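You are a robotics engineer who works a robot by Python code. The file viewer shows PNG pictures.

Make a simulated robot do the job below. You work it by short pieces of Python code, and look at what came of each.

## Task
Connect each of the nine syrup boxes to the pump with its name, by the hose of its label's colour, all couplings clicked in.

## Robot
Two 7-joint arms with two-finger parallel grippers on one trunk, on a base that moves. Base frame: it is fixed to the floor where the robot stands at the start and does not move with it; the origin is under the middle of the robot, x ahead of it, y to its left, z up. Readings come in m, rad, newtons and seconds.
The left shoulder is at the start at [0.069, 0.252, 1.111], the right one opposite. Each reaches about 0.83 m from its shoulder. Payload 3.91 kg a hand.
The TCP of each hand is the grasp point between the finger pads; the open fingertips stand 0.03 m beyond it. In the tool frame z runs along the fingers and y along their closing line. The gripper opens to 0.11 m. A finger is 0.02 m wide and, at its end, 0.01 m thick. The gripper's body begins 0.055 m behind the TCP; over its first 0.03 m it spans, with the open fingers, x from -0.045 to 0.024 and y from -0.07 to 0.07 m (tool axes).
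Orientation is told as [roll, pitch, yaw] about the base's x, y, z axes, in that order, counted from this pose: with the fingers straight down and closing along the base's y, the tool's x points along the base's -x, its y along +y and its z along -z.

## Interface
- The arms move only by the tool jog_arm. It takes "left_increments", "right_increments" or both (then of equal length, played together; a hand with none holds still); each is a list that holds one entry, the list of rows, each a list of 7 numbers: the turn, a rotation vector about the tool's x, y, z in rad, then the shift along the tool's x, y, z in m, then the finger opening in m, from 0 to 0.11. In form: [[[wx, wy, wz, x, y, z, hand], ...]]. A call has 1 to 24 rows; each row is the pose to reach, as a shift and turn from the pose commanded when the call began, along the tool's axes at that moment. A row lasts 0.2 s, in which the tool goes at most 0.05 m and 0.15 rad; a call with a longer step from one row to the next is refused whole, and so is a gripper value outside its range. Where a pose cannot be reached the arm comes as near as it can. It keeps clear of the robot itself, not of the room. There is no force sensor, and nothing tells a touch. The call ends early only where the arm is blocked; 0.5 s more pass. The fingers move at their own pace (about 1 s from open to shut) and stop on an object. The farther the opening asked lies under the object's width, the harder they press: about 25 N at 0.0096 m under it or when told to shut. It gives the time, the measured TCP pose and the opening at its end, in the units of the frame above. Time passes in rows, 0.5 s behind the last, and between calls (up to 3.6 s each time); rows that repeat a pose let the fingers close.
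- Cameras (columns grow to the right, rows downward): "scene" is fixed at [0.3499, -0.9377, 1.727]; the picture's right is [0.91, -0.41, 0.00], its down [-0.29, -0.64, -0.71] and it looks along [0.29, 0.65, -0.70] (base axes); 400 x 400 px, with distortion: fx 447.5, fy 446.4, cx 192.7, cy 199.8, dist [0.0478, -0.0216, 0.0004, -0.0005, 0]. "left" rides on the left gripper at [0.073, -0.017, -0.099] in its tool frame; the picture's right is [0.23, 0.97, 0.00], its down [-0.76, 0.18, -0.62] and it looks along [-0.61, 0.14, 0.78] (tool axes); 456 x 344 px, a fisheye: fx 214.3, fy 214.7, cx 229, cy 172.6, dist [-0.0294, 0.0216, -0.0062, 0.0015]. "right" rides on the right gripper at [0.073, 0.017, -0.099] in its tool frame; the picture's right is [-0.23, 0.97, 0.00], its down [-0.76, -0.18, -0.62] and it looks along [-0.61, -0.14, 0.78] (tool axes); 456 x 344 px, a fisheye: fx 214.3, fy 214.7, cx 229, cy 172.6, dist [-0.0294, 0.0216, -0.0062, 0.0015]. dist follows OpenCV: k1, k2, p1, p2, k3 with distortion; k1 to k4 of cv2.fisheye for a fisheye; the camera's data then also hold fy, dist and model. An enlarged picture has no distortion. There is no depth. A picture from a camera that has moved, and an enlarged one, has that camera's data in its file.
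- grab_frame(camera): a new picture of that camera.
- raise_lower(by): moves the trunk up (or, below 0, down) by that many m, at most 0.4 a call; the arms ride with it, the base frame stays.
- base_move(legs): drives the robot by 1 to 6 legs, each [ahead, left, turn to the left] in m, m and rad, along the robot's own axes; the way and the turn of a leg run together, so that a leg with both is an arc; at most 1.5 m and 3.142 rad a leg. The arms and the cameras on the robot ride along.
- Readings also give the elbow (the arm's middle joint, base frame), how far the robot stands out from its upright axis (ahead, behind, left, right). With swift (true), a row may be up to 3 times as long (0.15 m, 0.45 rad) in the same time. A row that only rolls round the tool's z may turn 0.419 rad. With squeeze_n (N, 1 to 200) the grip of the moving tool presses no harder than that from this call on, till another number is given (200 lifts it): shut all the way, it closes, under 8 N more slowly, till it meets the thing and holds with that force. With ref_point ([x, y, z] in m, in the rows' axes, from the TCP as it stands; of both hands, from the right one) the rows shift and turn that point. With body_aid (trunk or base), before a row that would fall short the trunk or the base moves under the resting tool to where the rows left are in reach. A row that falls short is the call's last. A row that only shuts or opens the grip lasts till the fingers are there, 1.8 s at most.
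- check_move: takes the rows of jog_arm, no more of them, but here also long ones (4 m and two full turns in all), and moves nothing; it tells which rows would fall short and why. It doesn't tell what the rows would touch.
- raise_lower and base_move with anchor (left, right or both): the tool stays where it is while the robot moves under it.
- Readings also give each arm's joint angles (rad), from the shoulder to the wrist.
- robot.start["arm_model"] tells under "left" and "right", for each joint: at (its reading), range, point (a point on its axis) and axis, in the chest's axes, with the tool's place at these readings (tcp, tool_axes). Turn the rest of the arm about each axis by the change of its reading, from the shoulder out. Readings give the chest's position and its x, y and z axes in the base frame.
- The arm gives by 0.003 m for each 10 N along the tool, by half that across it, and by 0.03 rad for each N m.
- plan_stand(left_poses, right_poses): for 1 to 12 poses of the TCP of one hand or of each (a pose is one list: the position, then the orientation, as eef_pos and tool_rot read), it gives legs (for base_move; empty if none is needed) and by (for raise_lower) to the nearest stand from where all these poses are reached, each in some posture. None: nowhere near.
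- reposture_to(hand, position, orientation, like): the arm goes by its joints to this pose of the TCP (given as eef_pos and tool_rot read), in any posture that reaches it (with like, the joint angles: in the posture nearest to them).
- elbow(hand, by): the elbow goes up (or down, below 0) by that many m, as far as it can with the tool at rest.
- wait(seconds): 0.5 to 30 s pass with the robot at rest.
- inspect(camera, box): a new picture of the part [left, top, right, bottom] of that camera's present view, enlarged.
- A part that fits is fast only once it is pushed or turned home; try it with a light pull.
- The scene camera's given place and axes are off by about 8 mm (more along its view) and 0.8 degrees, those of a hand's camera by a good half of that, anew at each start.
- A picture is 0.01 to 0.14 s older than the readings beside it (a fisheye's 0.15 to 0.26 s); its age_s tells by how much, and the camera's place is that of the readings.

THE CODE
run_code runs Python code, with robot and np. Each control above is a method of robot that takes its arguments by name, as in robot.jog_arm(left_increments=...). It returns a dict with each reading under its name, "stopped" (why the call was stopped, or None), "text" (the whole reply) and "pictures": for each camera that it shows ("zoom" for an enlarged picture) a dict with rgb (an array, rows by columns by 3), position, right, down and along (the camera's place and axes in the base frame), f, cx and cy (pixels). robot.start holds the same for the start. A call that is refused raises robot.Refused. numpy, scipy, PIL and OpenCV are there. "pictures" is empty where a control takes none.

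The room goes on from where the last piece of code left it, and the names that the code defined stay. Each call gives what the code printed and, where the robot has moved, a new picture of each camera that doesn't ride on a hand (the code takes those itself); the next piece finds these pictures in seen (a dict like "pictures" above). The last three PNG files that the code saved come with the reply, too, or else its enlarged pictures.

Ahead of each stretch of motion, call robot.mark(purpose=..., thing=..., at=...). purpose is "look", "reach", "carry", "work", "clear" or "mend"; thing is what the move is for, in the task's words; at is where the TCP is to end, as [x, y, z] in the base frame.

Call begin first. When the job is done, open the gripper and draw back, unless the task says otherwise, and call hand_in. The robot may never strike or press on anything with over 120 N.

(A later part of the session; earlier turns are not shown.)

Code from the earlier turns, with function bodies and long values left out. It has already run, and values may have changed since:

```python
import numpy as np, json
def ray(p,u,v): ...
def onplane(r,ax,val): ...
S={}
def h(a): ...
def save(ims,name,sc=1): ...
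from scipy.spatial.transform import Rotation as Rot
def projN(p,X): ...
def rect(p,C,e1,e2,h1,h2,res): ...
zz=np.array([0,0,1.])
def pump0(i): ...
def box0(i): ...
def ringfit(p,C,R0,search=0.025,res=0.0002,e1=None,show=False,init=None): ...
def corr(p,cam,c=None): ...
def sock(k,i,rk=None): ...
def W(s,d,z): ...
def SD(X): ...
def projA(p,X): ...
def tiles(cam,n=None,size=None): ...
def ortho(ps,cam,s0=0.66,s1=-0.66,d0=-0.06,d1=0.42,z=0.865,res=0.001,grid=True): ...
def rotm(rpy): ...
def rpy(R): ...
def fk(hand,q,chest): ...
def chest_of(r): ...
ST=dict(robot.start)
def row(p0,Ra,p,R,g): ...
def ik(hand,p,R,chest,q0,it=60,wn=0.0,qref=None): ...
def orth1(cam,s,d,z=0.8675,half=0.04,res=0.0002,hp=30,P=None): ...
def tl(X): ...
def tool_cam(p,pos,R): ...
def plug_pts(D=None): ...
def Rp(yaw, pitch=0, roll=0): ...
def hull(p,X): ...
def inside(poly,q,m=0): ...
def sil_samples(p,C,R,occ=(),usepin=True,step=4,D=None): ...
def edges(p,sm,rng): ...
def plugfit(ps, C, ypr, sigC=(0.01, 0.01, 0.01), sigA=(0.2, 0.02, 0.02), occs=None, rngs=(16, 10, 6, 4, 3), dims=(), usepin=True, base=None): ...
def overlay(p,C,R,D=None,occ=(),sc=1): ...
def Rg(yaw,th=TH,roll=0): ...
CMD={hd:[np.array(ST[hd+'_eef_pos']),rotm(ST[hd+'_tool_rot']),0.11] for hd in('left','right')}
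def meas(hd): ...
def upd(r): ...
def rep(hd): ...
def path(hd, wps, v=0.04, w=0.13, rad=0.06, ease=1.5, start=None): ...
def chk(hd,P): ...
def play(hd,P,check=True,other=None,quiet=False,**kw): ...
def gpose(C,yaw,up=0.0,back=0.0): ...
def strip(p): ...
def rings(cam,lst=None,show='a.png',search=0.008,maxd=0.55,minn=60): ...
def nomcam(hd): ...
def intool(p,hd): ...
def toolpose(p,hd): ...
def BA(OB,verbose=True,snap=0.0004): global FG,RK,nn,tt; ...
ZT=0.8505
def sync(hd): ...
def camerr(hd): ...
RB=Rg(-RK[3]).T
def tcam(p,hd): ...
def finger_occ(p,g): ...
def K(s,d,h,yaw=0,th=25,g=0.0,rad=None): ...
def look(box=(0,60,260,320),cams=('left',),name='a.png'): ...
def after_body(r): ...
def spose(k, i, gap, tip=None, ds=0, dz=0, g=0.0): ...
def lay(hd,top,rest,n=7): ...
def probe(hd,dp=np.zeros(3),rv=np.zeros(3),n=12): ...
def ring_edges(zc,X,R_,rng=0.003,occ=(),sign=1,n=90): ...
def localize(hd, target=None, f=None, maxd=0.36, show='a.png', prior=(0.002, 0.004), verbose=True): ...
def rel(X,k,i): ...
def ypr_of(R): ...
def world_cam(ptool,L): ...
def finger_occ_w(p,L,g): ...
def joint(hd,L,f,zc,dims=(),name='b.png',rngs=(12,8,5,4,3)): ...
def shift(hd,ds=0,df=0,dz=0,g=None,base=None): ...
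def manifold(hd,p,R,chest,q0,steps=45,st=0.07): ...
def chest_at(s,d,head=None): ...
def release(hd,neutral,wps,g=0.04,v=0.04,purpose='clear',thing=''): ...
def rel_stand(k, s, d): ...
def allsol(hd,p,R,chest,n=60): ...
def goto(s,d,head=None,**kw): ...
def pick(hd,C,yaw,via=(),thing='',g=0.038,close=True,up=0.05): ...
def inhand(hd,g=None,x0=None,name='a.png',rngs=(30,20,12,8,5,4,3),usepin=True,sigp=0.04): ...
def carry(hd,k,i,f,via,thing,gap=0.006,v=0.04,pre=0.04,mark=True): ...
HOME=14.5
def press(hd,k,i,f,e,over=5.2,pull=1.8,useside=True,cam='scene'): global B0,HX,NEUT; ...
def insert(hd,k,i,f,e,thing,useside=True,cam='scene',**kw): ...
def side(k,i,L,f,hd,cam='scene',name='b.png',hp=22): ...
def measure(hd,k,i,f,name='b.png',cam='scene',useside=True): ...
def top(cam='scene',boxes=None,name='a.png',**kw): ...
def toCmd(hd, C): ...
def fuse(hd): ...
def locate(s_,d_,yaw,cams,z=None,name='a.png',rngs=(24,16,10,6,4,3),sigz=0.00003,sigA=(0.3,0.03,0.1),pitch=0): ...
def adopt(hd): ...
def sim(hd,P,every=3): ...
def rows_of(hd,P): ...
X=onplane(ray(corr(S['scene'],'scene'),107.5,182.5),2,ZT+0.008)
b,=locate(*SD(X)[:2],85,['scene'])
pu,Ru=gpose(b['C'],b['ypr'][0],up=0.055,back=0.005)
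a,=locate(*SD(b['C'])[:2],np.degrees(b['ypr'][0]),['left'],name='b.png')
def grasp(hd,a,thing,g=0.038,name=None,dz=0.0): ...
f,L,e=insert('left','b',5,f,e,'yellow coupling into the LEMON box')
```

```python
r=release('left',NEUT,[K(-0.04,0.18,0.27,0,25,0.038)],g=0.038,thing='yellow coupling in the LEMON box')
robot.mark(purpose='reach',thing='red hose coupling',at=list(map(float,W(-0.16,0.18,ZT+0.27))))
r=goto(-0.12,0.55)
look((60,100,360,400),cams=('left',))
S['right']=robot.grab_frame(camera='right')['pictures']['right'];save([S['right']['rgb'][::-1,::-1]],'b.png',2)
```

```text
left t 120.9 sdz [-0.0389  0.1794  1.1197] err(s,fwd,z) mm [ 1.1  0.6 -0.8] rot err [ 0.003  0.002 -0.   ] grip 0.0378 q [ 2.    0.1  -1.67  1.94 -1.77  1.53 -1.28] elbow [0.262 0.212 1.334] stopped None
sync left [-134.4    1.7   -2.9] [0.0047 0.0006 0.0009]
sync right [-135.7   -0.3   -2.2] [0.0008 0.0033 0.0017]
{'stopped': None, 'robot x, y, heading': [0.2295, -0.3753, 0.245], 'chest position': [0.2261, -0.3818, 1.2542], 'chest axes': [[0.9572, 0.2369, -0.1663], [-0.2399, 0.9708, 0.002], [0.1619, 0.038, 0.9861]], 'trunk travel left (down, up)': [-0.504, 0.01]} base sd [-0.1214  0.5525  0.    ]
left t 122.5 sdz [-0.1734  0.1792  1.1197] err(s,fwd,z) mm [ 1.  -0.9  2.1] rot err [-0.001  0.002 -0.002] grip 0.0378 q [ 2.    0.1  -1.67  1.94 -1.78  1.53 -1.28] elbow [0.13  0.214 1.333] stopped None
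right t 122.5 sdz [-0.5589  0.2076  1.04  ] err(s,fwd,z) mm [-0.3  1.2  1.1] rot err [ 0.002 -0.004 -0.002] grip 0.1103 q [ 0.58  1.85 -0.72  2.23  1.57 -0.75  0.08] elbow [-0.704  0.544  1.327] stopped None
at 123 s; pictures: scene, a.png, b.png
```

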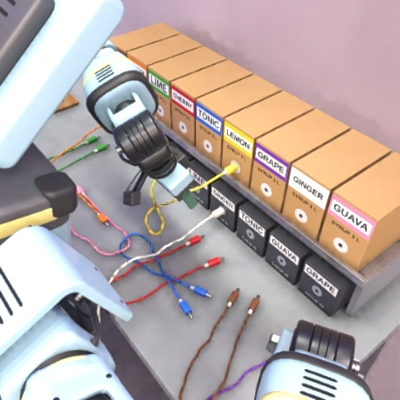

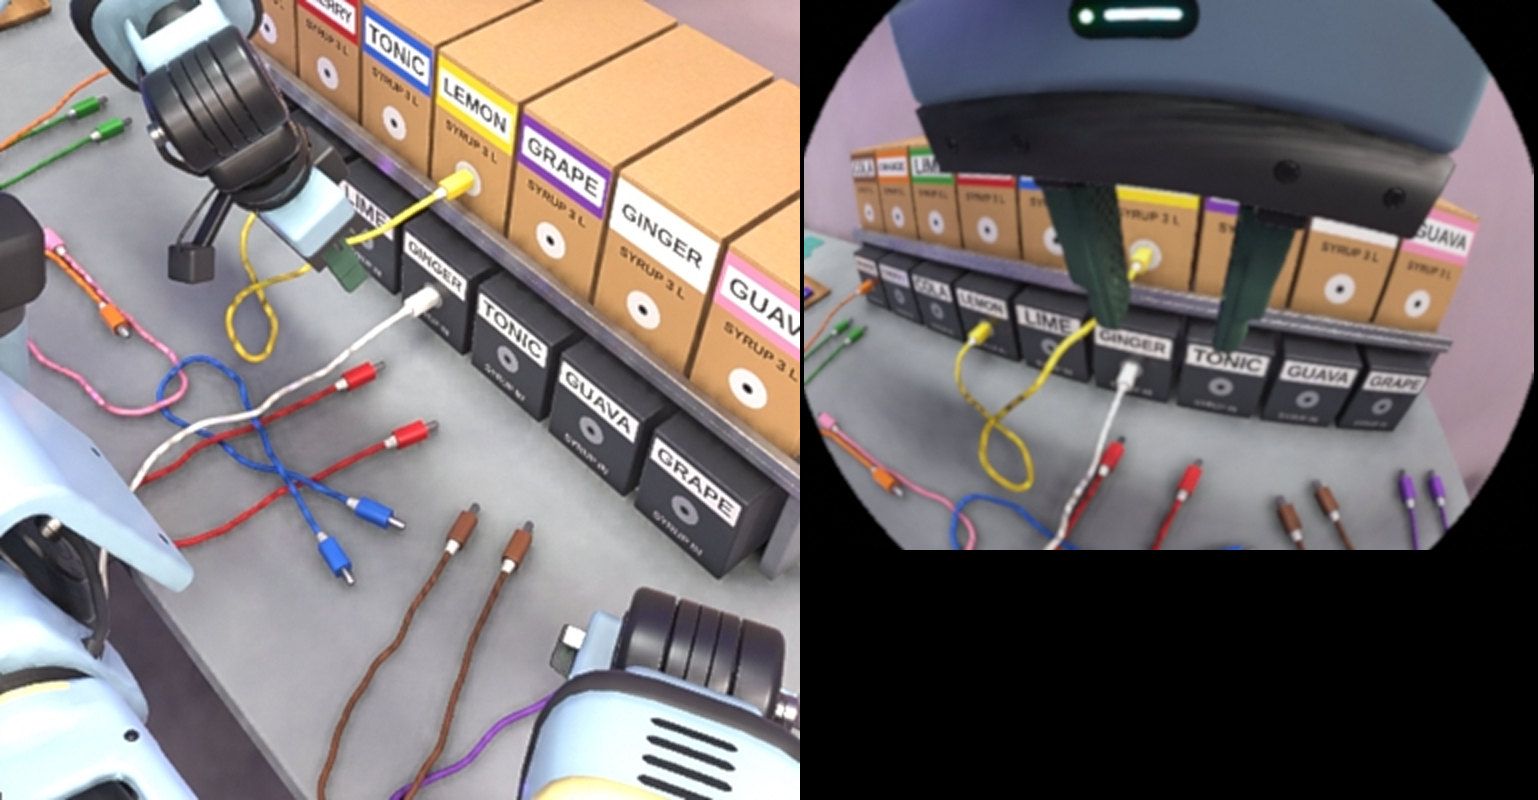

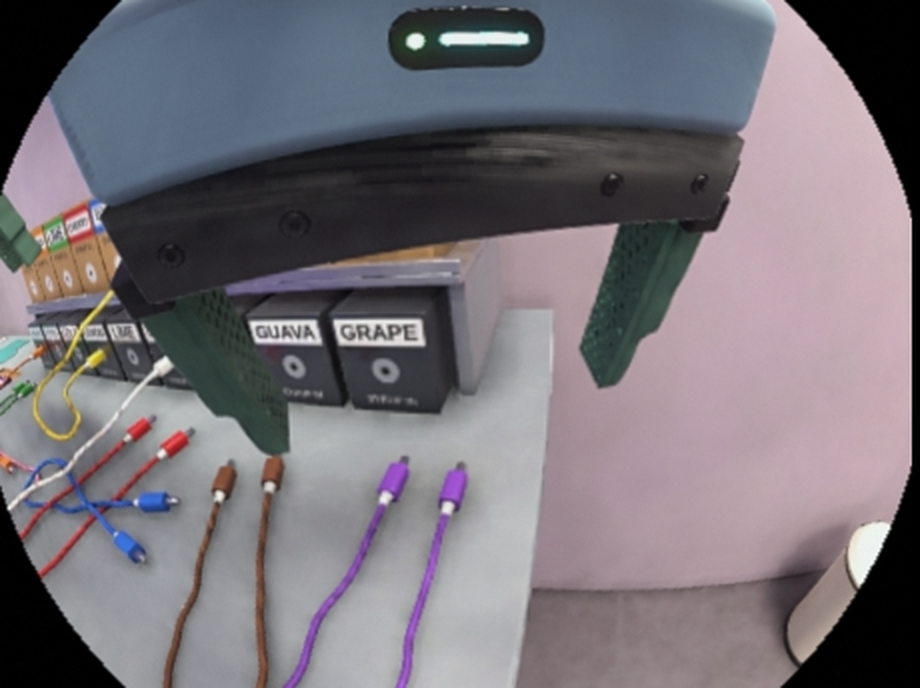

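```python
L=localize('left',None,None,maxd=0.45);p1,_=toolpose(S['left'],'left');print('true-reading',np.round((L['p']-p1)*1e3,1),np.round((L['p']-meas('left')[0])*1e3,1))
b,=locate(-0.199,0.107,-8,['scene'])
kk=K(-0.197,0.165,0.17,np.degrees(b['ypr'][0]),25,0.038)
M=np.array(manifold('left',kk[0],kk[1],chest_of(ST),[1.6,0.0,-1.7,1.7,1.2,-1.3,1.7]))
for q in M[::4]: print(q.round(2),SD(fk('left',q,chest_of(ST))[2][3]).round(2))
qL=M[np.abs(M[:,0]-1.55).argmin()]
q0=np.array(ST['left_joint angles'])
for u in np.linspace(0,1,9): print(SD(fk('left',q0+(qL-q0)*u,chest_of(ST))[0]).round(2),end=' ')
```

```text
p 4 R 13.6 n 74 inl 67 med -0.08 mad 0.08;   p 5 R 13.6 n 72 inl 68 med -0.06 mad 0.06;   p 6 R 13.6 n 90 inl 90 med -0.05 mad 0.05;   p 7 R 13.6 n 90 inl 90 med -0.04 mad 0.04;   b 4 R 17.1 n 48 inl 48 med -0.07 mad 0.07;   b 5 R 17.1 n 72 inl 72 med -0.04 mad 0.04;   b 7 R 17.1 n 90 inl 90 med -0.05 mad 0.06;   b 8 R 17.1 n 90 inl 90 med -0.05 mad 0.05;
   ex [ 5.3  1.  -0.8 -0.5 -0.7  0.4]
true-reading [-2.5  4.6  0.8] [-1.4  3.9 -1.2]
scene plug [-0.199   0.1064  0.8585] ypr [-12.3   0.5   4.6] med 0.23 n 110
[ 1.08 -0.01 -1.15  1.88  0.51 -1.95  1.16] [0.1  0.27 1.06]
[ 1.21  0.04 -1.27  1.88  0.66 -1.86  1.29] [0.11 0.25 1.09]
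[ 1.35  0.08 -1.39  1.88  0.79 -1.76  1.41] [0.12 0.23 1.13]
[ 1.49  0.09 -1.53  1.88  0.91 -1.64  1.51] [0.13 0.21 1.17]
[ 1.64  0.09 -1.66  1.88  1.01 -1.51  1.61] [0.13 0.21 1.22]
[ 1.79  0.07 -1.8   1.88  1.11 -1.37  1.69] [0.12 0.2  1.26]
[ 1.94  0.02 -1.93  1.88  1.2  -1.22  1.76] [0.1  0.21 1.31]
[ 2.09 -0.04 -2.06  1.88  1.29 -1.06  1.82] [0.08 0.22 1.35]
[ 2.23 -0.13 -2.18  1.88  1.38 -0.89  1.86] [0.06 0.24 1.39]
[ 2.36 -0.23 -2.29  1.88  1.47 -0.71  1.9 ] [0.03 0.27 1.42]
[ 2.48 -0.34 -2.38  1.88  1.57 -0.54  1.91] [-0.01  0.3   1.44]
[-0.17  0.18  1.12] [-0.23  0.26  1.1 ] [-0.29  0.33  1.13] [-0.33  0.34  1.19] [-0.36  0.29  1.23] [-0.37  0.21  1.23] [-0.34  0.15  1.17] [-0.28  0.13  1.09] [-0.2   0.17  1.02]
at 123 s; pictures: a.png
```

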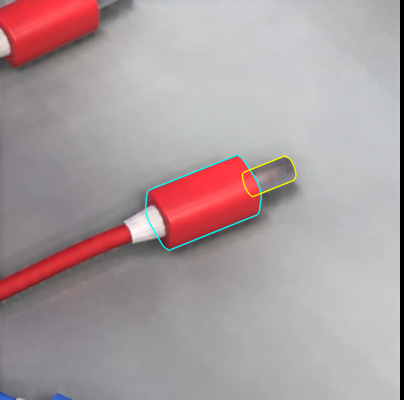

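```python
L=localize('left',None,None,maxd=0.45,verbose=False);p1,_=toolpose(S['left'],'left');print('true-reading',np.round((L['p']-p1)*1e3,1),SD(L['p']),SD(p1),SD(CMD['left'][0]))
L2=localize('right',None,None,maxd=0.55,verbose=True);p1,_=toolpose(S['right'],'right');print('true-reading',np.round((L2['p']-p1)*1e3,1),SD(L2['p']),SD(p1),SD(CMD['right'][0]))
r=robot.grab_frame(camera='left');print({k:v for k,v in r.items() if k!='pictures'})
```

```text
true-reading [-2.5  4.6  0.8] [-0.1693  0.1796  1.1185] [-0.1744  0.1783  1.1176] [-0.1744  0.1783  1.1176]
   p 7 R 13.6 n 90 inl 90 med -0.05 mad 0.05;   p 8 R 13.6 n 90 inl 90 med -0.02 mad 0.03;
   ex [ 9.7  1.3  1.1 -1.7 -0.4  2.7]
true-reading [-2.9  9.2  1.8] [-0.549   0.2095  1.0406] [-0.5586  0.2089  1.0389] [-0.5586  0.2089  1.0389]
{'stopped': None, 'text': 'taken', 'taken': ''}
at 123 s; pictures: 570_zoom.png, 571_zoom.png, 572_zoom.png
```

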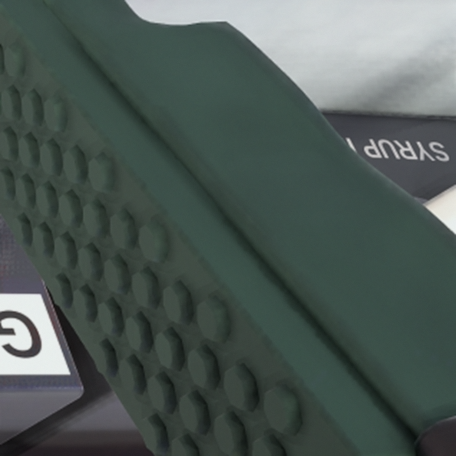

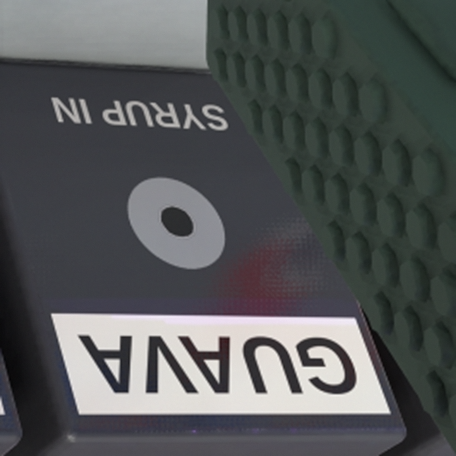

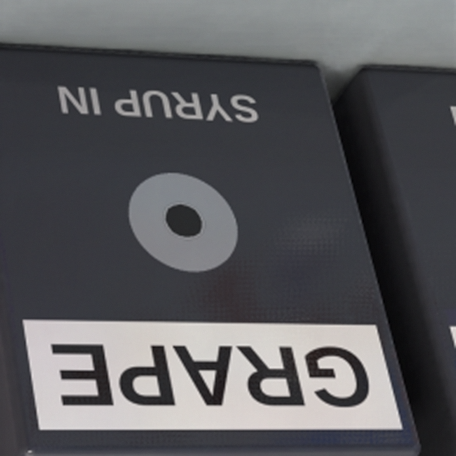

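```python
kk=K(-0.192,0.15,0.15,-12,25,0.038)
M=np.array(manifold('left',kk[0],kk[1],chest_of(ST),[1.6,0.0,-1.7,1.7,1.2,-1.3,1.7]));qL=M[np.abs(M[:,0]-1.55).argmin()]
robot.mark(purpose='reach',thing='red hose coupling',at=list(map(float,kk[0])))
try:
    r=robot.reposture_to(hand='left',position=list(map(float,kk[0])),orientation=list(map(float,rpy(kk[1]))),like=list(map(float,qL)));upd(r)
    sync('left');rep('left');print(r['stopped'])
except robot.Refused as e: print('refused',e)
L=localize('left',None,None,maxd=0.45,verbose=False);p1,_=toolpose(S['left'],'left');print('true-reading',np.round((L['p']-p1)*1e3,1),SD(L['p']),SD(p1),SD(kk[0]))
a,=locate(-0.199,0.1064,-12,['left'])
```

```text
sync left [ -18.1   27.6 -119.2] [-0.0045  0.0003 -0.2155]
left t 127.9 sdz [-0.1922  0.1507  1.0016] err(s,fwd,z) mm [ 0.4 -0.1  3.1] rot err [0.002 0.    0.001] grip 0.0378 q [ 1.49  0.11 -1.57  1.83  0.89 -1.57  1.5 ] elbow [0.136 0.212 1.17 ] stopped None
None
true-reading [ 1.2 -0.1  2.2] [-0.1929  0.1495  1.0006] [-0.1925  0.1506  0.9985] [-0.192   0.15    1.0005]
left plug [-0.1962  0.1104  0.8585] ypr [-11.6  -2.   -0.8] med 0.52 n 121
at 128 s; pictures: scene, a.png
```

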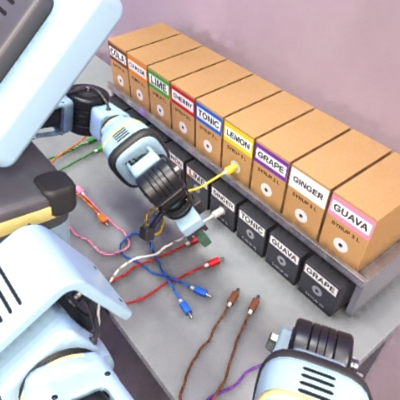

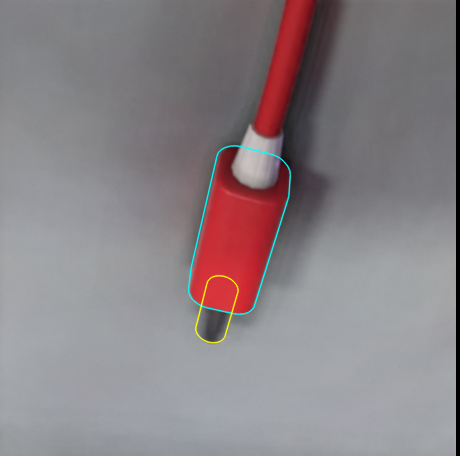

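```python
def fuse(hd):
    S[hd]=robot.grab_frame(camera=hd)['pictures'][hd]
    key=(hd,ST['clock'])
    if key in FC: return FC[key]
    p1,R1=toolpose(S[hd],hd);p2,R2=meas(hd);p0,R0_=CMD[hd][:2]
    F=dict(p=0.4*p0+0.3*p1+0.3*p2,R=Rot.from_matrix([R0_,R1,R2]).mean([0.4,0.3,0.3]).as_matrix())
    L=localize(hd,None,None,maxd=0.40,verbose=False)
    if L is not None and sum(len(d[3])>55 for d in L['dat'])>=2 and np.linalg.norm(L['p']-F['p'])<0.005:
        print('ring-localized, shift',np.round((L['p']-F['p'])*1e3,1));F=dict(p=L['p'],R=L['R'])
    FC[key]=F;return F
FC={}
a,=locate(-0.199,0.1064,-12,['left'])
```

```text
ring-localized, shift [ 1.9 -0.1  2.2]
left plug [-0.1989  0.1062  0.8585] ypr [-12.   -0.8   0.7] med 0.45 n 121
at 128 s; pictures: a.png
```

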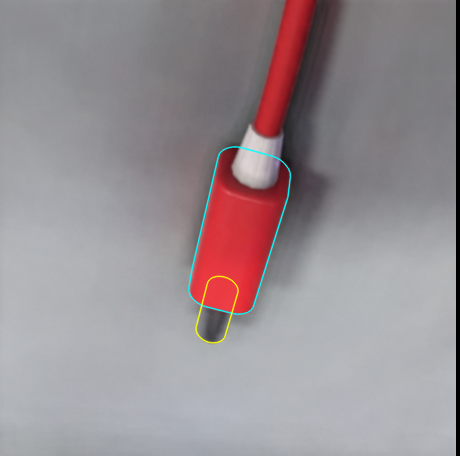

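```python
f=grasp('left',a,'red hose coupling',name='c.png')
P=path('left',[K(-0.245,0.125,0.11,-20,27),K(-0.335,0.19,0.24,-35,38)],v=0.035)
robot.mark(purpose='carry',thing='red hose coupling, out of the blue hose, to the CHERRY pump',at=list(map(float,spose('p',1,0.006)[0])))
r=play('left',P)
look((80,170,300,390),cams=('right',))
```

```text
left t 130.4 sdz [-0.1935  0.1183  0.8812] err(s,fwd,z) mm [ 2.8  0.1 -1.6] rot err [0.012 0.008 0.007] grip 0.015 q [ 1.34  0.07 -1.72  1.55  0.74 -1.34  1.43] elbow [0.119 0.231 1.113] stopped None
in hand: centre(fwd,left,up) [ 14.27  -0.33 -22.64] ypr [-0.5  0.4  0.4] tip [ 43.57  -0.59 -22.42] med 0.53 n 104
left t 132.6 sdz [-0.335   0.1887  1.0887] err(s,fwd,z) mm [-0.   1.3 -1.8] rot err [0.013 0.007 0.012] grip 0.0149 q [ 1.63 -0.21 -1.52  1.68  0.84 -1.47  1.29] elbow [0.029 0.218 1.219] stopped None
at 133 s; pictures: scene, c.png, a.png
```

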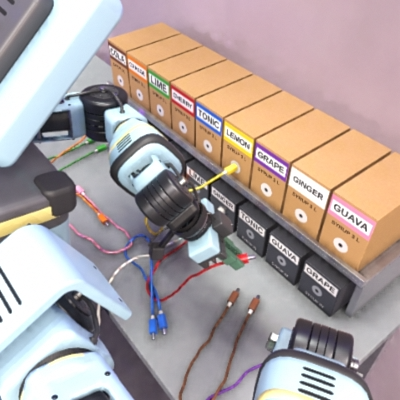

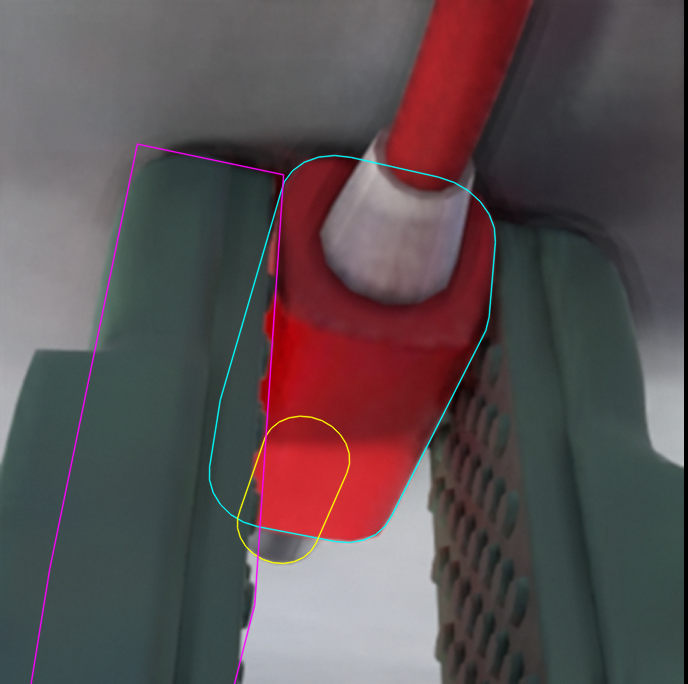

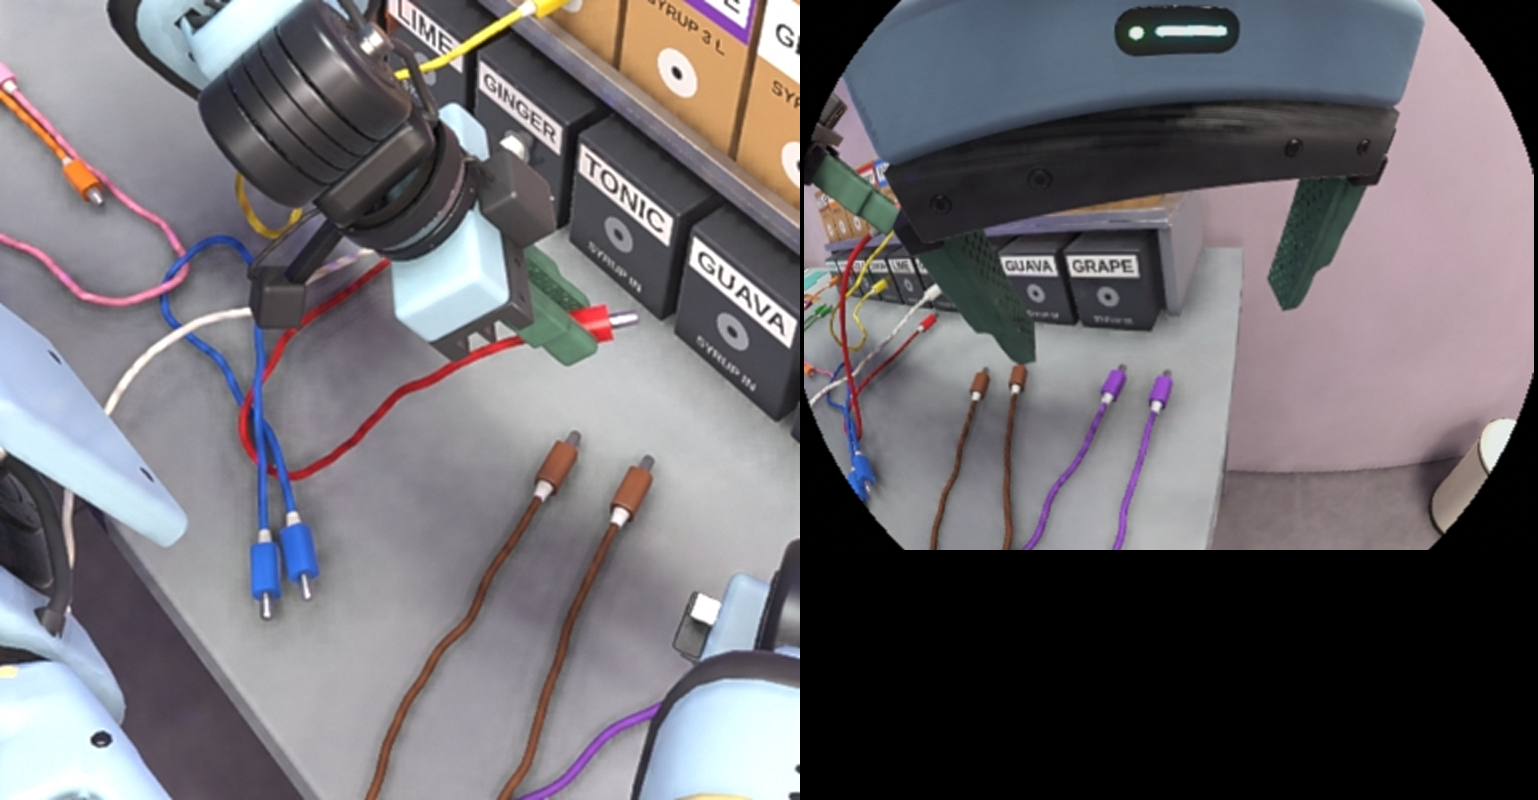

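```python
CMD['left'][1]=meas('left')[1]
for k in [(-0.38,0.25,0.42,-55,62),(-0.36,0.24,0.42,-50,60)]:
    P=path('left',[K(*k)],v=0.03);t=chk('left',P);print(t[:200])
    if 'every' in t: break
r=play('left',P)
look((80,170,300,390),cams=('right',))
```

```text
every row is in reach
left t 135.7 sdz [-0.3804  0.2494  1.2673] err(s,fwd,z) mm [-0.4  0.6 -3.2] rot err [-0.     0.    -0.002] grip 0.0149 q [ 1.83 -0.21 -1.3   1.87  0.75 -1.31  1.17] elbow [0.031 0.219 1.288] stopped None
at 137 s; pictures: scene, a.png
```

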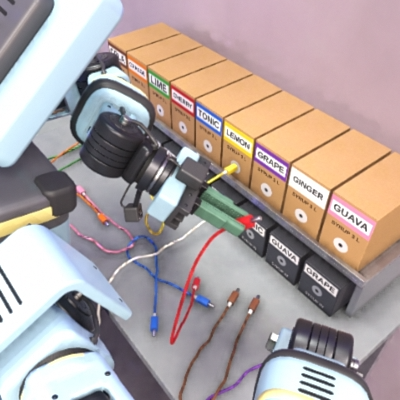

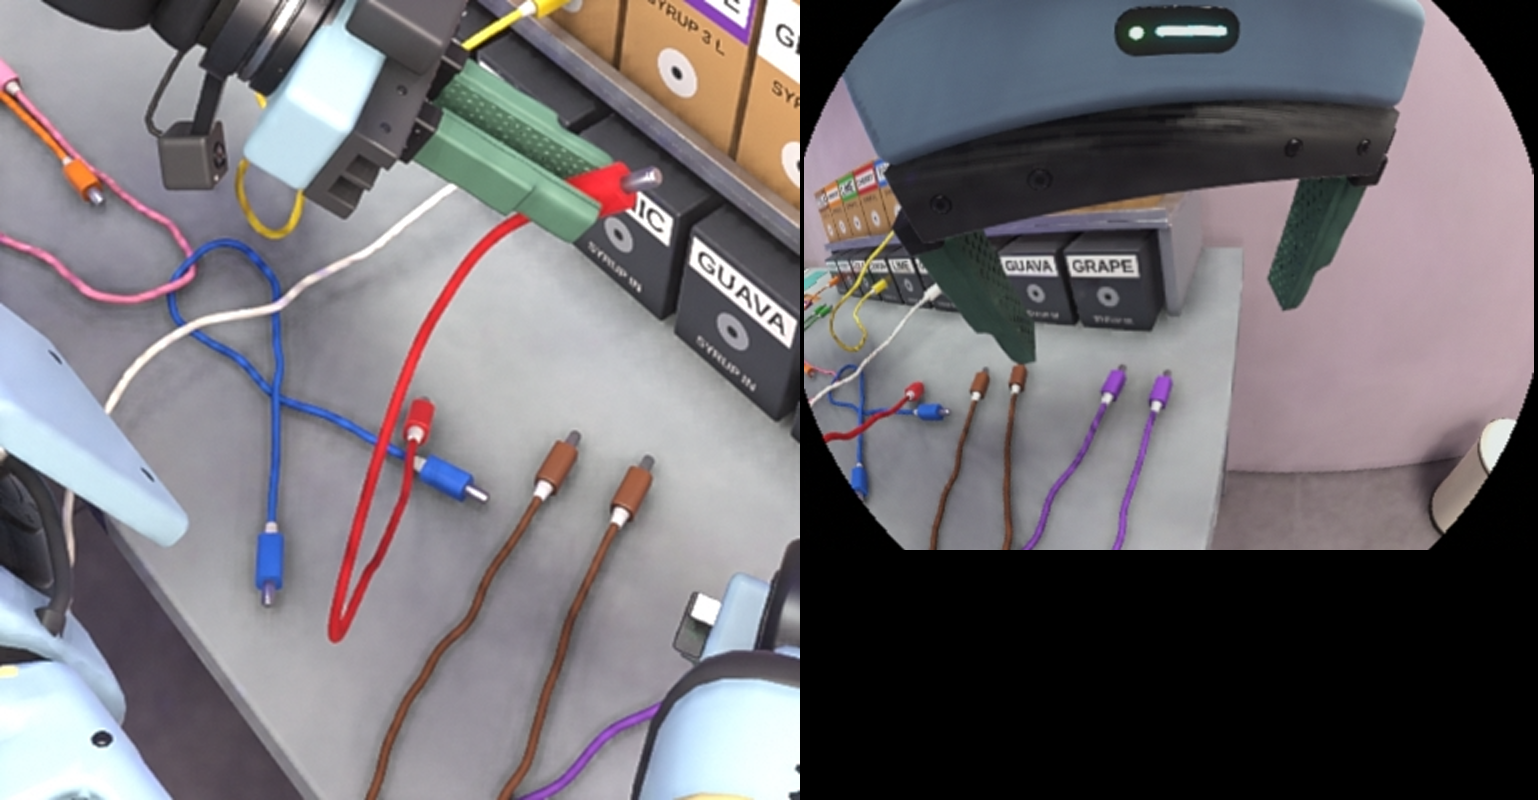

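```python
def carry(hd,k,i,f,via,thing,gap=0.006,v=0.04,pre=0.04,mark=True,go=True,w=0.14,dz=0.004):
    e=spose(k,i,gap,f['tip']);p=spose(k,i,gap+pre,f['tip'],dz=dz)
    P=path(hd,list(via)+[p+(0.03,),e],v=v,w=w,ease=2);P=P+[P[-1]];print(len(P),'rows')
    if not go: print(chk(hd,P));sim(hd,P);return P
    if mark: robot.mark(purpose='carry',thing=thing,at=list(map(float,e[0])))
    if 24<len(P):
        t=chk(hd,P)
        if 'every row' not in t: print('NOT MOVED',t);return None
    r=play(hd,P)
    if r is not None: camerr(hd)
    return r
via=[K(-0.15,0.235,0.38,-48,52),K(0.10,0.175,0.27,-32,36),K(0.27,0.13,0.14,-12,27)]
r=carry('left','p',1,f,via,'red hose coupling to the CHERRY pump',mark=False,v=0.044)
if r is not None and not r['stopped']:
    look((40,100,300,360),cams=('left',))
    f,L,e=measure('left','p',1,f,useside=False)
```

```text
23 rows
NOT MOVED left hand would fall short: row 9, 10, 11, 12 (row 9: joint 4 at its end (1 is at the shoulder); short by 0.022 m and 0.035 rad; another posture of the arm reaches the last pose; with body_aid the robot looks for a place from which the rows are in reach)
at 137 s; pictures: scene
```

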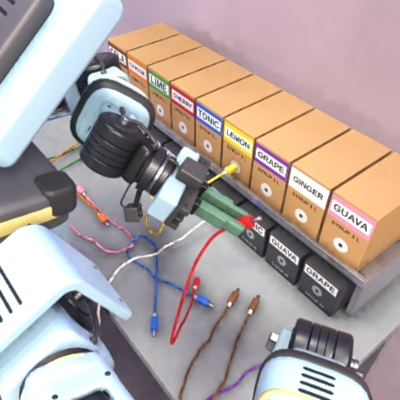

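```python
via=[K(-0.17,0.205,0.37,-45,48),K(-0.02,0.16,0.31,-35,34),K(0.14,0.145,0.24,-24,29),K(0.28,0.12,0.13,-10,26)]
r=carry('left','p',1,f,via,'red hose coupling to the CHERRY pump',mark=False,v=0.044)
if r is not None and not r['stopped']:
    look((40,100,300,360),cams=('left',))
    f,L,e=measure('left','p',1,f,useside=False)
```

```text
23 rows
left t 141.6 sdz [0.3162 0.0467 0.9158] err(s,fwd,z) mm [-1.9  2.9 -6.4] rot err [-0.002 -0.001 -0.001] grip 0.0149 q [ 1.22  1.18 -1.38  1.65  1.11 -0.92  0.59] elbow [0.423 0.402 1.181] stopped None
cam-derived err (s,fwd,z) [-2.89  2.1  -6.09] [-0.0005  0.0022  0.    ]
in hand: centre(fwd,left,up) [ 14.92  -0.11 -22.98] ypr [-0.1  1.4  0.7] tip [ 44.21  -0.15 -22.28] med 0.37 n 104
hand-only tip rel [-1.76 -3.75 -5.47] depth_eq -14.3 tool ypr [-0.12 -0.17 -0.08] ex [ 1.1  0.7 -0.5  1.2 -2.4 -0.2] [('p', 0, 65), ('p', 1, 37), ('p', 1, 24), ('p', 2, 90), ('p', 3, 63)]
TIP REL [-1.76 -3.75 -5.47]
at 142 s; pictures: scene, a.png, b.png
```

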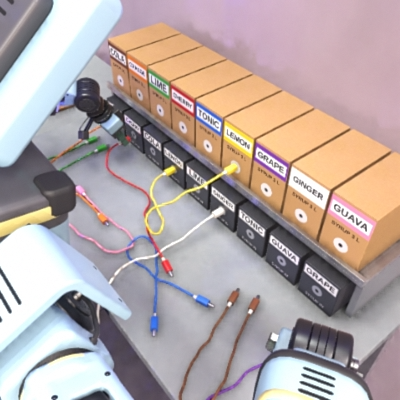

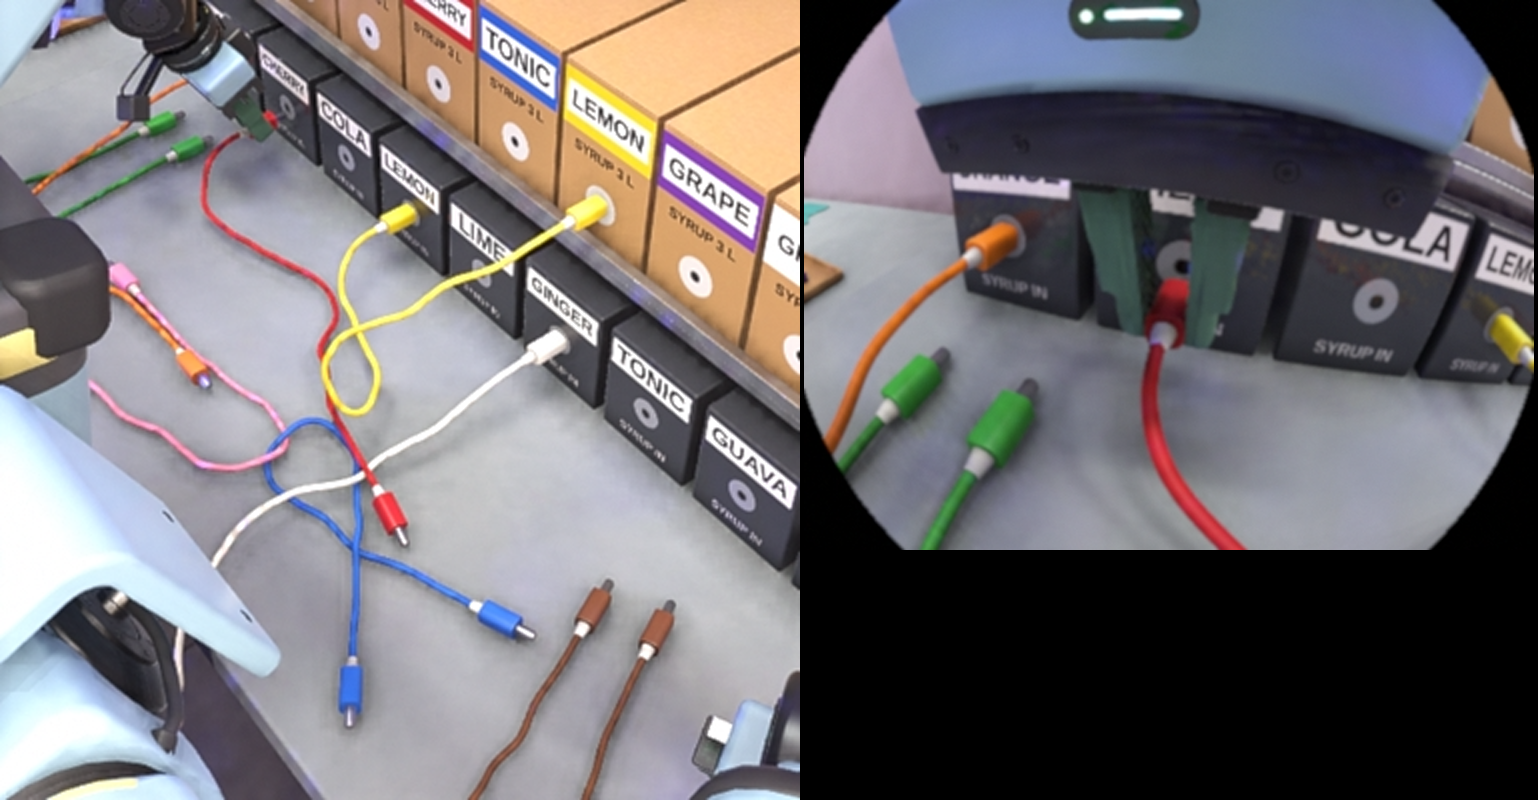

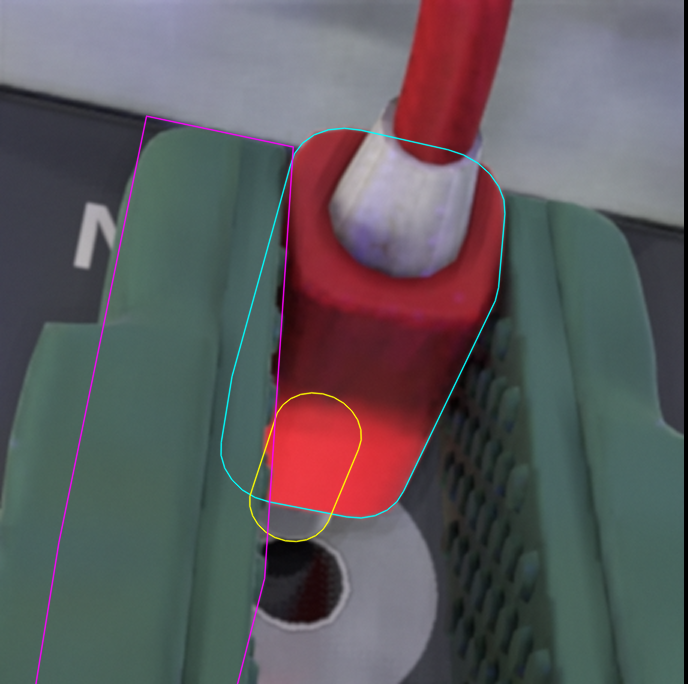

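```python
def adopt(hd):
    F=fuse(hd);CMD[hd][0]=F['p']
def insert(hd,k,i,f,e,thing,useside=True,cam='scene',**kw):
    B0=shift(hd,-e[0],0,-e[2]+0.2);gap=-e[1]
    robot.mark(purpose='work',thing=thing,at=list(map(float,shift(hd,df=gap+HOME,base=B0)[0])))
    xs=[max(0,gap-3.5),gap-1,gap+2,gap+4.5,gap+6]
    if np.hypot(e[0],e[2])>2.5: xs=[xs[0]]+xs
    r=play(hd,[shift(hd,df=x,base=B0) for x in xs],check=False,quiet=True)
    f,L,e=measure(hd,k,i,f,useside=False)
    if e[1]<2.5 or r['stopped'] or ypr_of(L['R']@RB)[1]<-0.65:
        print('CHECK: entry doubtful');return f,L,e
    return press(hd,k,i,f,e,useside=useside,cam=cam,**kw)
f,L,e=insert('left','p',1,f,e,'red coupling into the CHERRY pump')
```

```text
in hand: centre(fwd,left,up) [ 14.45  -0.24 -22.69] ypr [-0.2  1.3  0.6] tip [ 43.74  -0.32 -22.01] med 0.43 n 103
hand-only tip rel [0.05 4.33 0.16] depth_eq 4.6 tool ypr [-0.25 -0.5  -0.14] ex [ 0.8 -0.1 -0.9  0.9 -1.   1.6] [('p', 0, 64), ('p', 1, 21), ('p', 2, 90), ('p', 3, 57)]
TIP REL [0.05 4.33 0.16]
left t 145.5 sdz [0.3178 0.0282 0.9242] err(s,fwd,z) mm [-2.1  3.3 -3.5] rot err [-0.005  0.005 -0.003] grip 0.0149 q [ 1.24  1.14 -1.36  1.57  1.15 -0.94  0.53] elbow [0.418 0.39  1.174] stopped None
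in hand: centre(fwd,left,up) [ 15.35  -0.05 -23.32] ypr [-0.2  2.3  0.3] tip [ 44.63  -0.18 -22.14] med 0.32 n 104
hand-only tip rel [ 0.06 15.68  0.01] depth_eq 15.7 tool ypr [-0.16 -0.55 -0.14] ex [ 0.7 -0.6  0.   1.  -0.8  1.3] [('p', 0, 66), ('p', 1, 16), ('p', 2, 90), ('p', 3, 58)]
joint: centre [ 14.01  -0.26 -22.38] ypr [-0.4  1.1 -0.1] tip [ 43.31  -0.46 -21.84] med 0.19 n 116 {}
joint tip rel [-0.22 14.36  0.33] plug ypr [-0.54  0.51 -0.28]
TIP REL [-0.08 15.02  0.17]
at 146 s; pictures: scene, b.png
```

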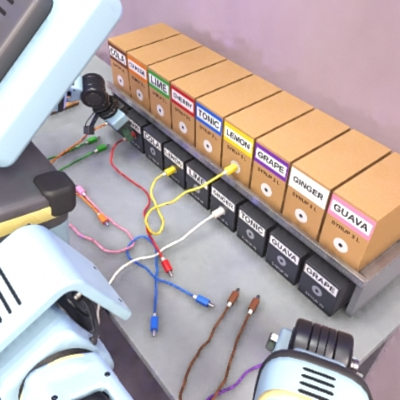

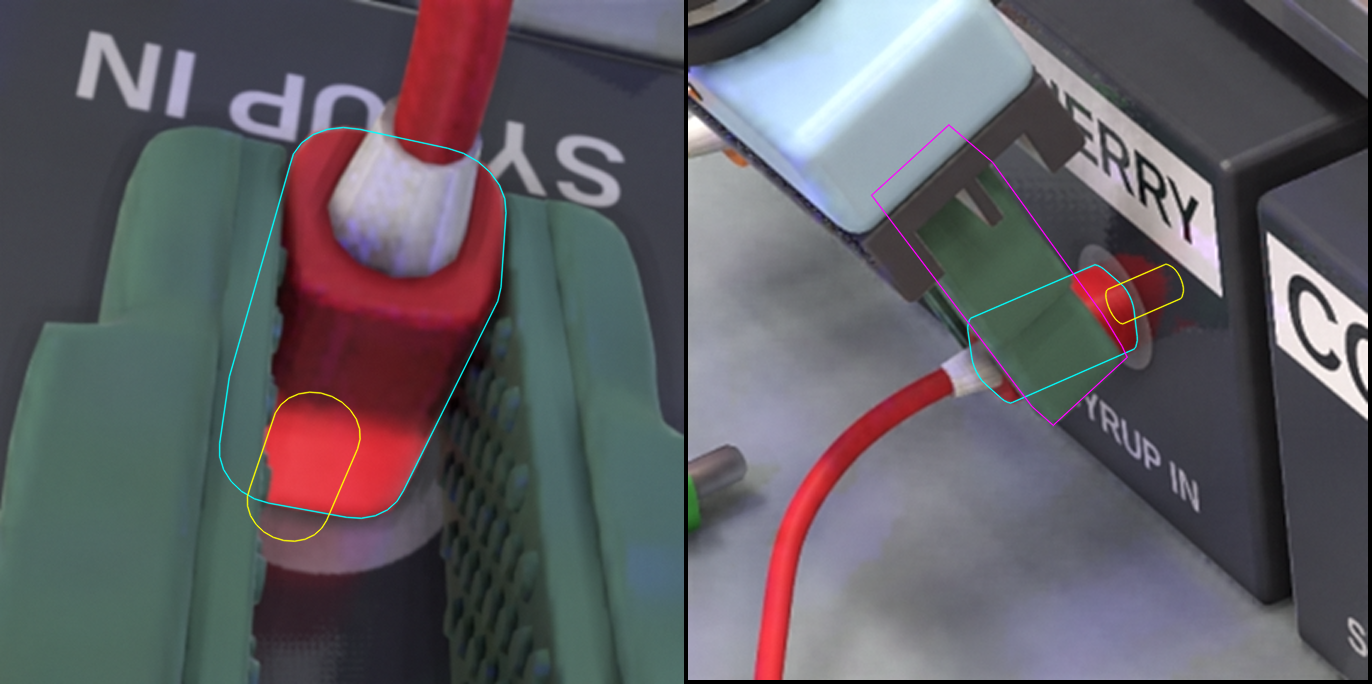

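```python
b,=locate(0.371,0.091,2,['scene'],name='b.png')
adopt('left');NEUT=shift('left',df=1.8)
pu,Ru=gpose(b['C'],b['ypr'][0],up=0.06,back=0.005)
r=release('left',NEUT,[(pu,Ru,0.038)],g=0.038,thing='red coupling in the CHERRY pump, on to the green hose')
a,=locate(*SD(b['C'])[:2],np.degrees(b['ypr'][0]),['left'],name='c.png')
save([S['left']['rgb'][::-1,::-1]],'a.png',2)
```

```text
scene plug [0.3702 0.0921 0.8585] ypr [ 1.4  0.2 -1.4] med 0.19 n 94
ring-localized, shift [ 0.9 -0.4 -2.9]
left t 147.6 sdz [0.3709 0.1092 0.944 ] err(s,fwd,z) mm [1.  0.4 1.2] rot err [ 0.001 -0.004 -0.003] grip 0.0378 q [ 1.16  1.43 -1.34  1.8   1.18 -0.86  0.53] elbow [0.455 0.468 1.216] stopped None
ring-localized, shift [ 0.3  0.8 -0.2]
left plug [0.3711 0.092  0.8585] ypr [ 1.5 -1.   3.2] med 0.23 n 122
at 148 s; pictures: scene, b.png, c.png, a.png
```

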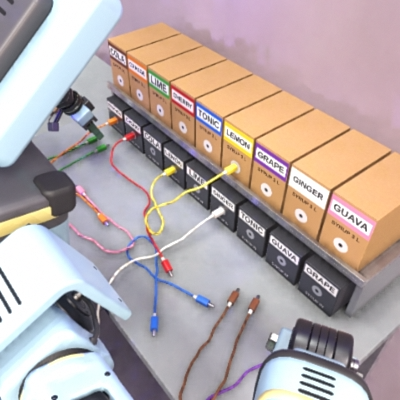

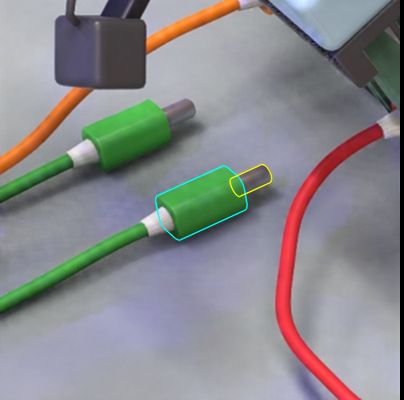

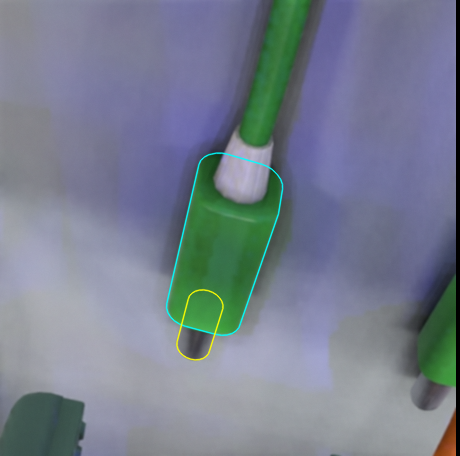

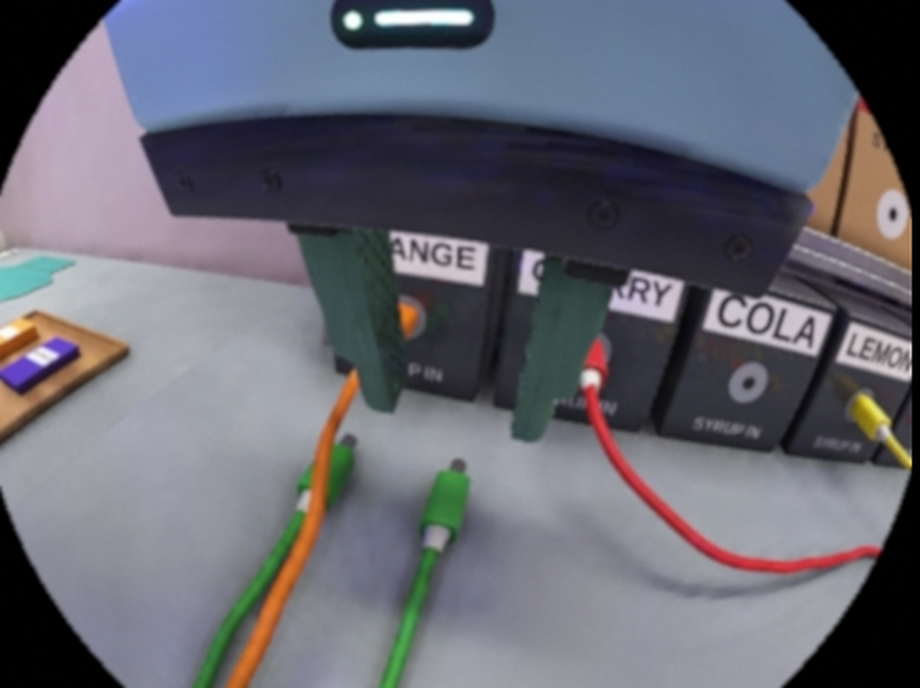

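```python
f=grasp('left',a,'green hose coupling',name='c.png')
P=path('left',[K(0.35,0.135,0.12,-8,25),K(0.20,0.15,0.17,-25,27),K(0.02,0.185,0.23,-38,30),K(-0.09,0.215,0.26,-42,33)],v=0.04)
robot.mark(purpose='carry',thing='green hose coupling to the LIME pump',at=list(map(float,spose('p',4,0.006)[0])))
r=play('left',P)
look((30,100,230,300),cams=('right',))
```

```text
left t 149.5 sdz [0.371  0.1045 0.8841] err(s,fwd,z) mm [ 0.2 -0.   1.3] rot err [ 0.001 -0.004 -0.008] grip 0.0152 q [ 1.12  1.34 -1.45  1.69  1.11 -0.73  0.56] elbow [0.444 0.447 1.195] stopped None
in hand: centre(fwd,left,up) [ 13.41  -0.24 -24.52] ypr [ 0.2 -0.2  0.9] tip [ 42.71  -0.14 -24.64] med 0.44 n 109
left t 153.2 sdz [-0.0901  0.2194  1.1131] err(s,fwd,z) mm [-0.1 -4.4  2.6] rot err [-0.002 -0.007 -0.005] grip 0.0152 q [ 1.55  0.54 -1.31  2.42  1.06 -1.52  1.07] elbow [0.273 0.24  1.2  ] stopped None
at 153 s; pictures: scene, c.png, a.png
```

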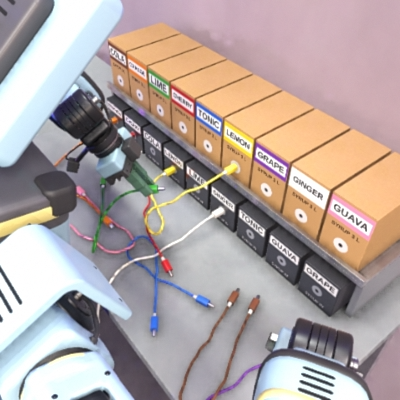

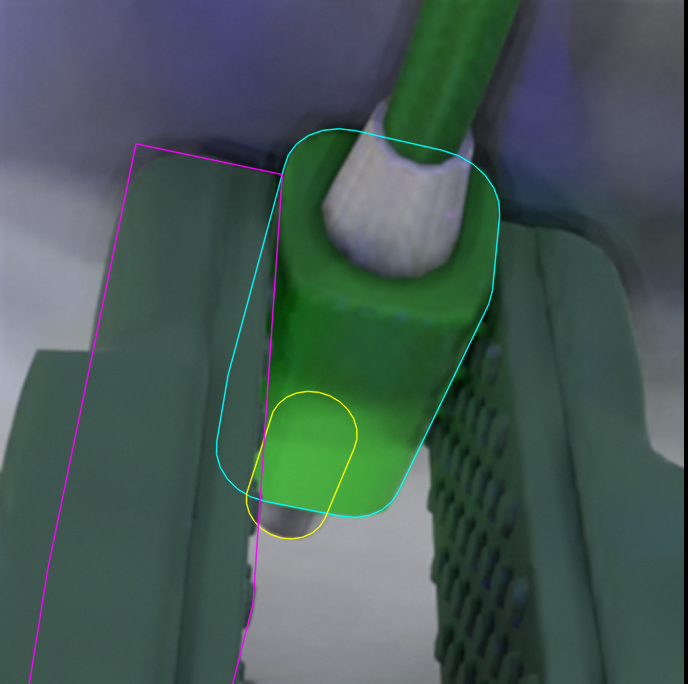

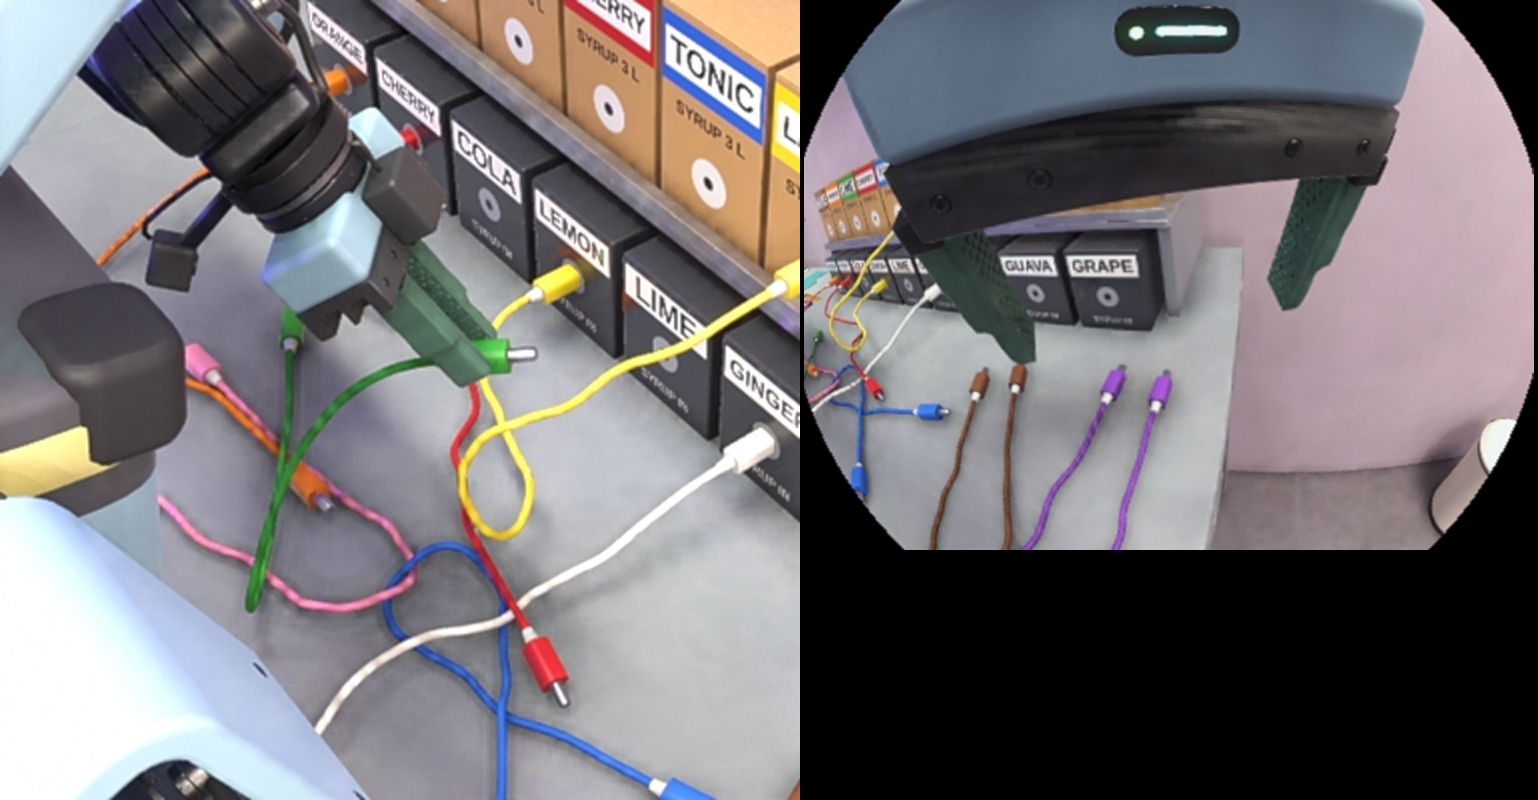

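```python
via=[K(0.015,0.15,0.235,-12,27),K(0.015,0.072,0.18,0,25,rad=0.04)]
r=carry('left','p',4,f,via,'green hose coupling to the LIME pump',mark=False,pre=0.012,dz=0.012,v=0.035)
if r is not None and not r['stopped']:
    look((30,100,250,320),cams=('left',))
    f,L,e=measure('left','p',4,f)
```

```text
13 rows
left t 155.9 sdz [0.0024 0.05   0.9262] err(s,fwd,z) mm [ 2.3 -1.2  1.7] rot err [ 0.001 -0.004 -0.007] grip 0.0152 q [ 1.29  0.55 -1.46  1.77  0.76 -1.37  1.25] elbow [0.278 0.266 1.125] stopped None
cam-derived err (s,fwd,z) [ 0.16 -3.07  1.16] [-0.0012 -0.0027 -0.0057]
in hand: centre(fwd,left,up) [ 13.81  -0.16 -24.82] ypr [0.3 0.2 1.5] tip [ 43.11  -0.03 -24.74] med 0.28 n 108
hand-only tip rel [ 0.83 -7.87  0.7 ] depth_eq -6.5 tool ypr [-0.35  0.1  -0.04] ex [0.7 0.1 1.  0.5 0.3 1.3] [('p', 2, 90), ('p', 3, 63), ('p', 4, 30), ('p', 4, 11), ('p', 5, 64), ('p', 6, 39)]
joint: centre [ 13.19  -0.25 -24.37] ypr [ 0.1 -0.2  1.2] tip [ 42.49  -0.19 -24.5 ] med 0.38 n 127 {}
joint tip rel [ 0.67 -8.5   0.94] plug ypr [-0.23 -0.15  1.12]
TIP REL [ 0.75  -8.185  0.82 ]
at 156 s; pictures: scene, a.png, b.png
```

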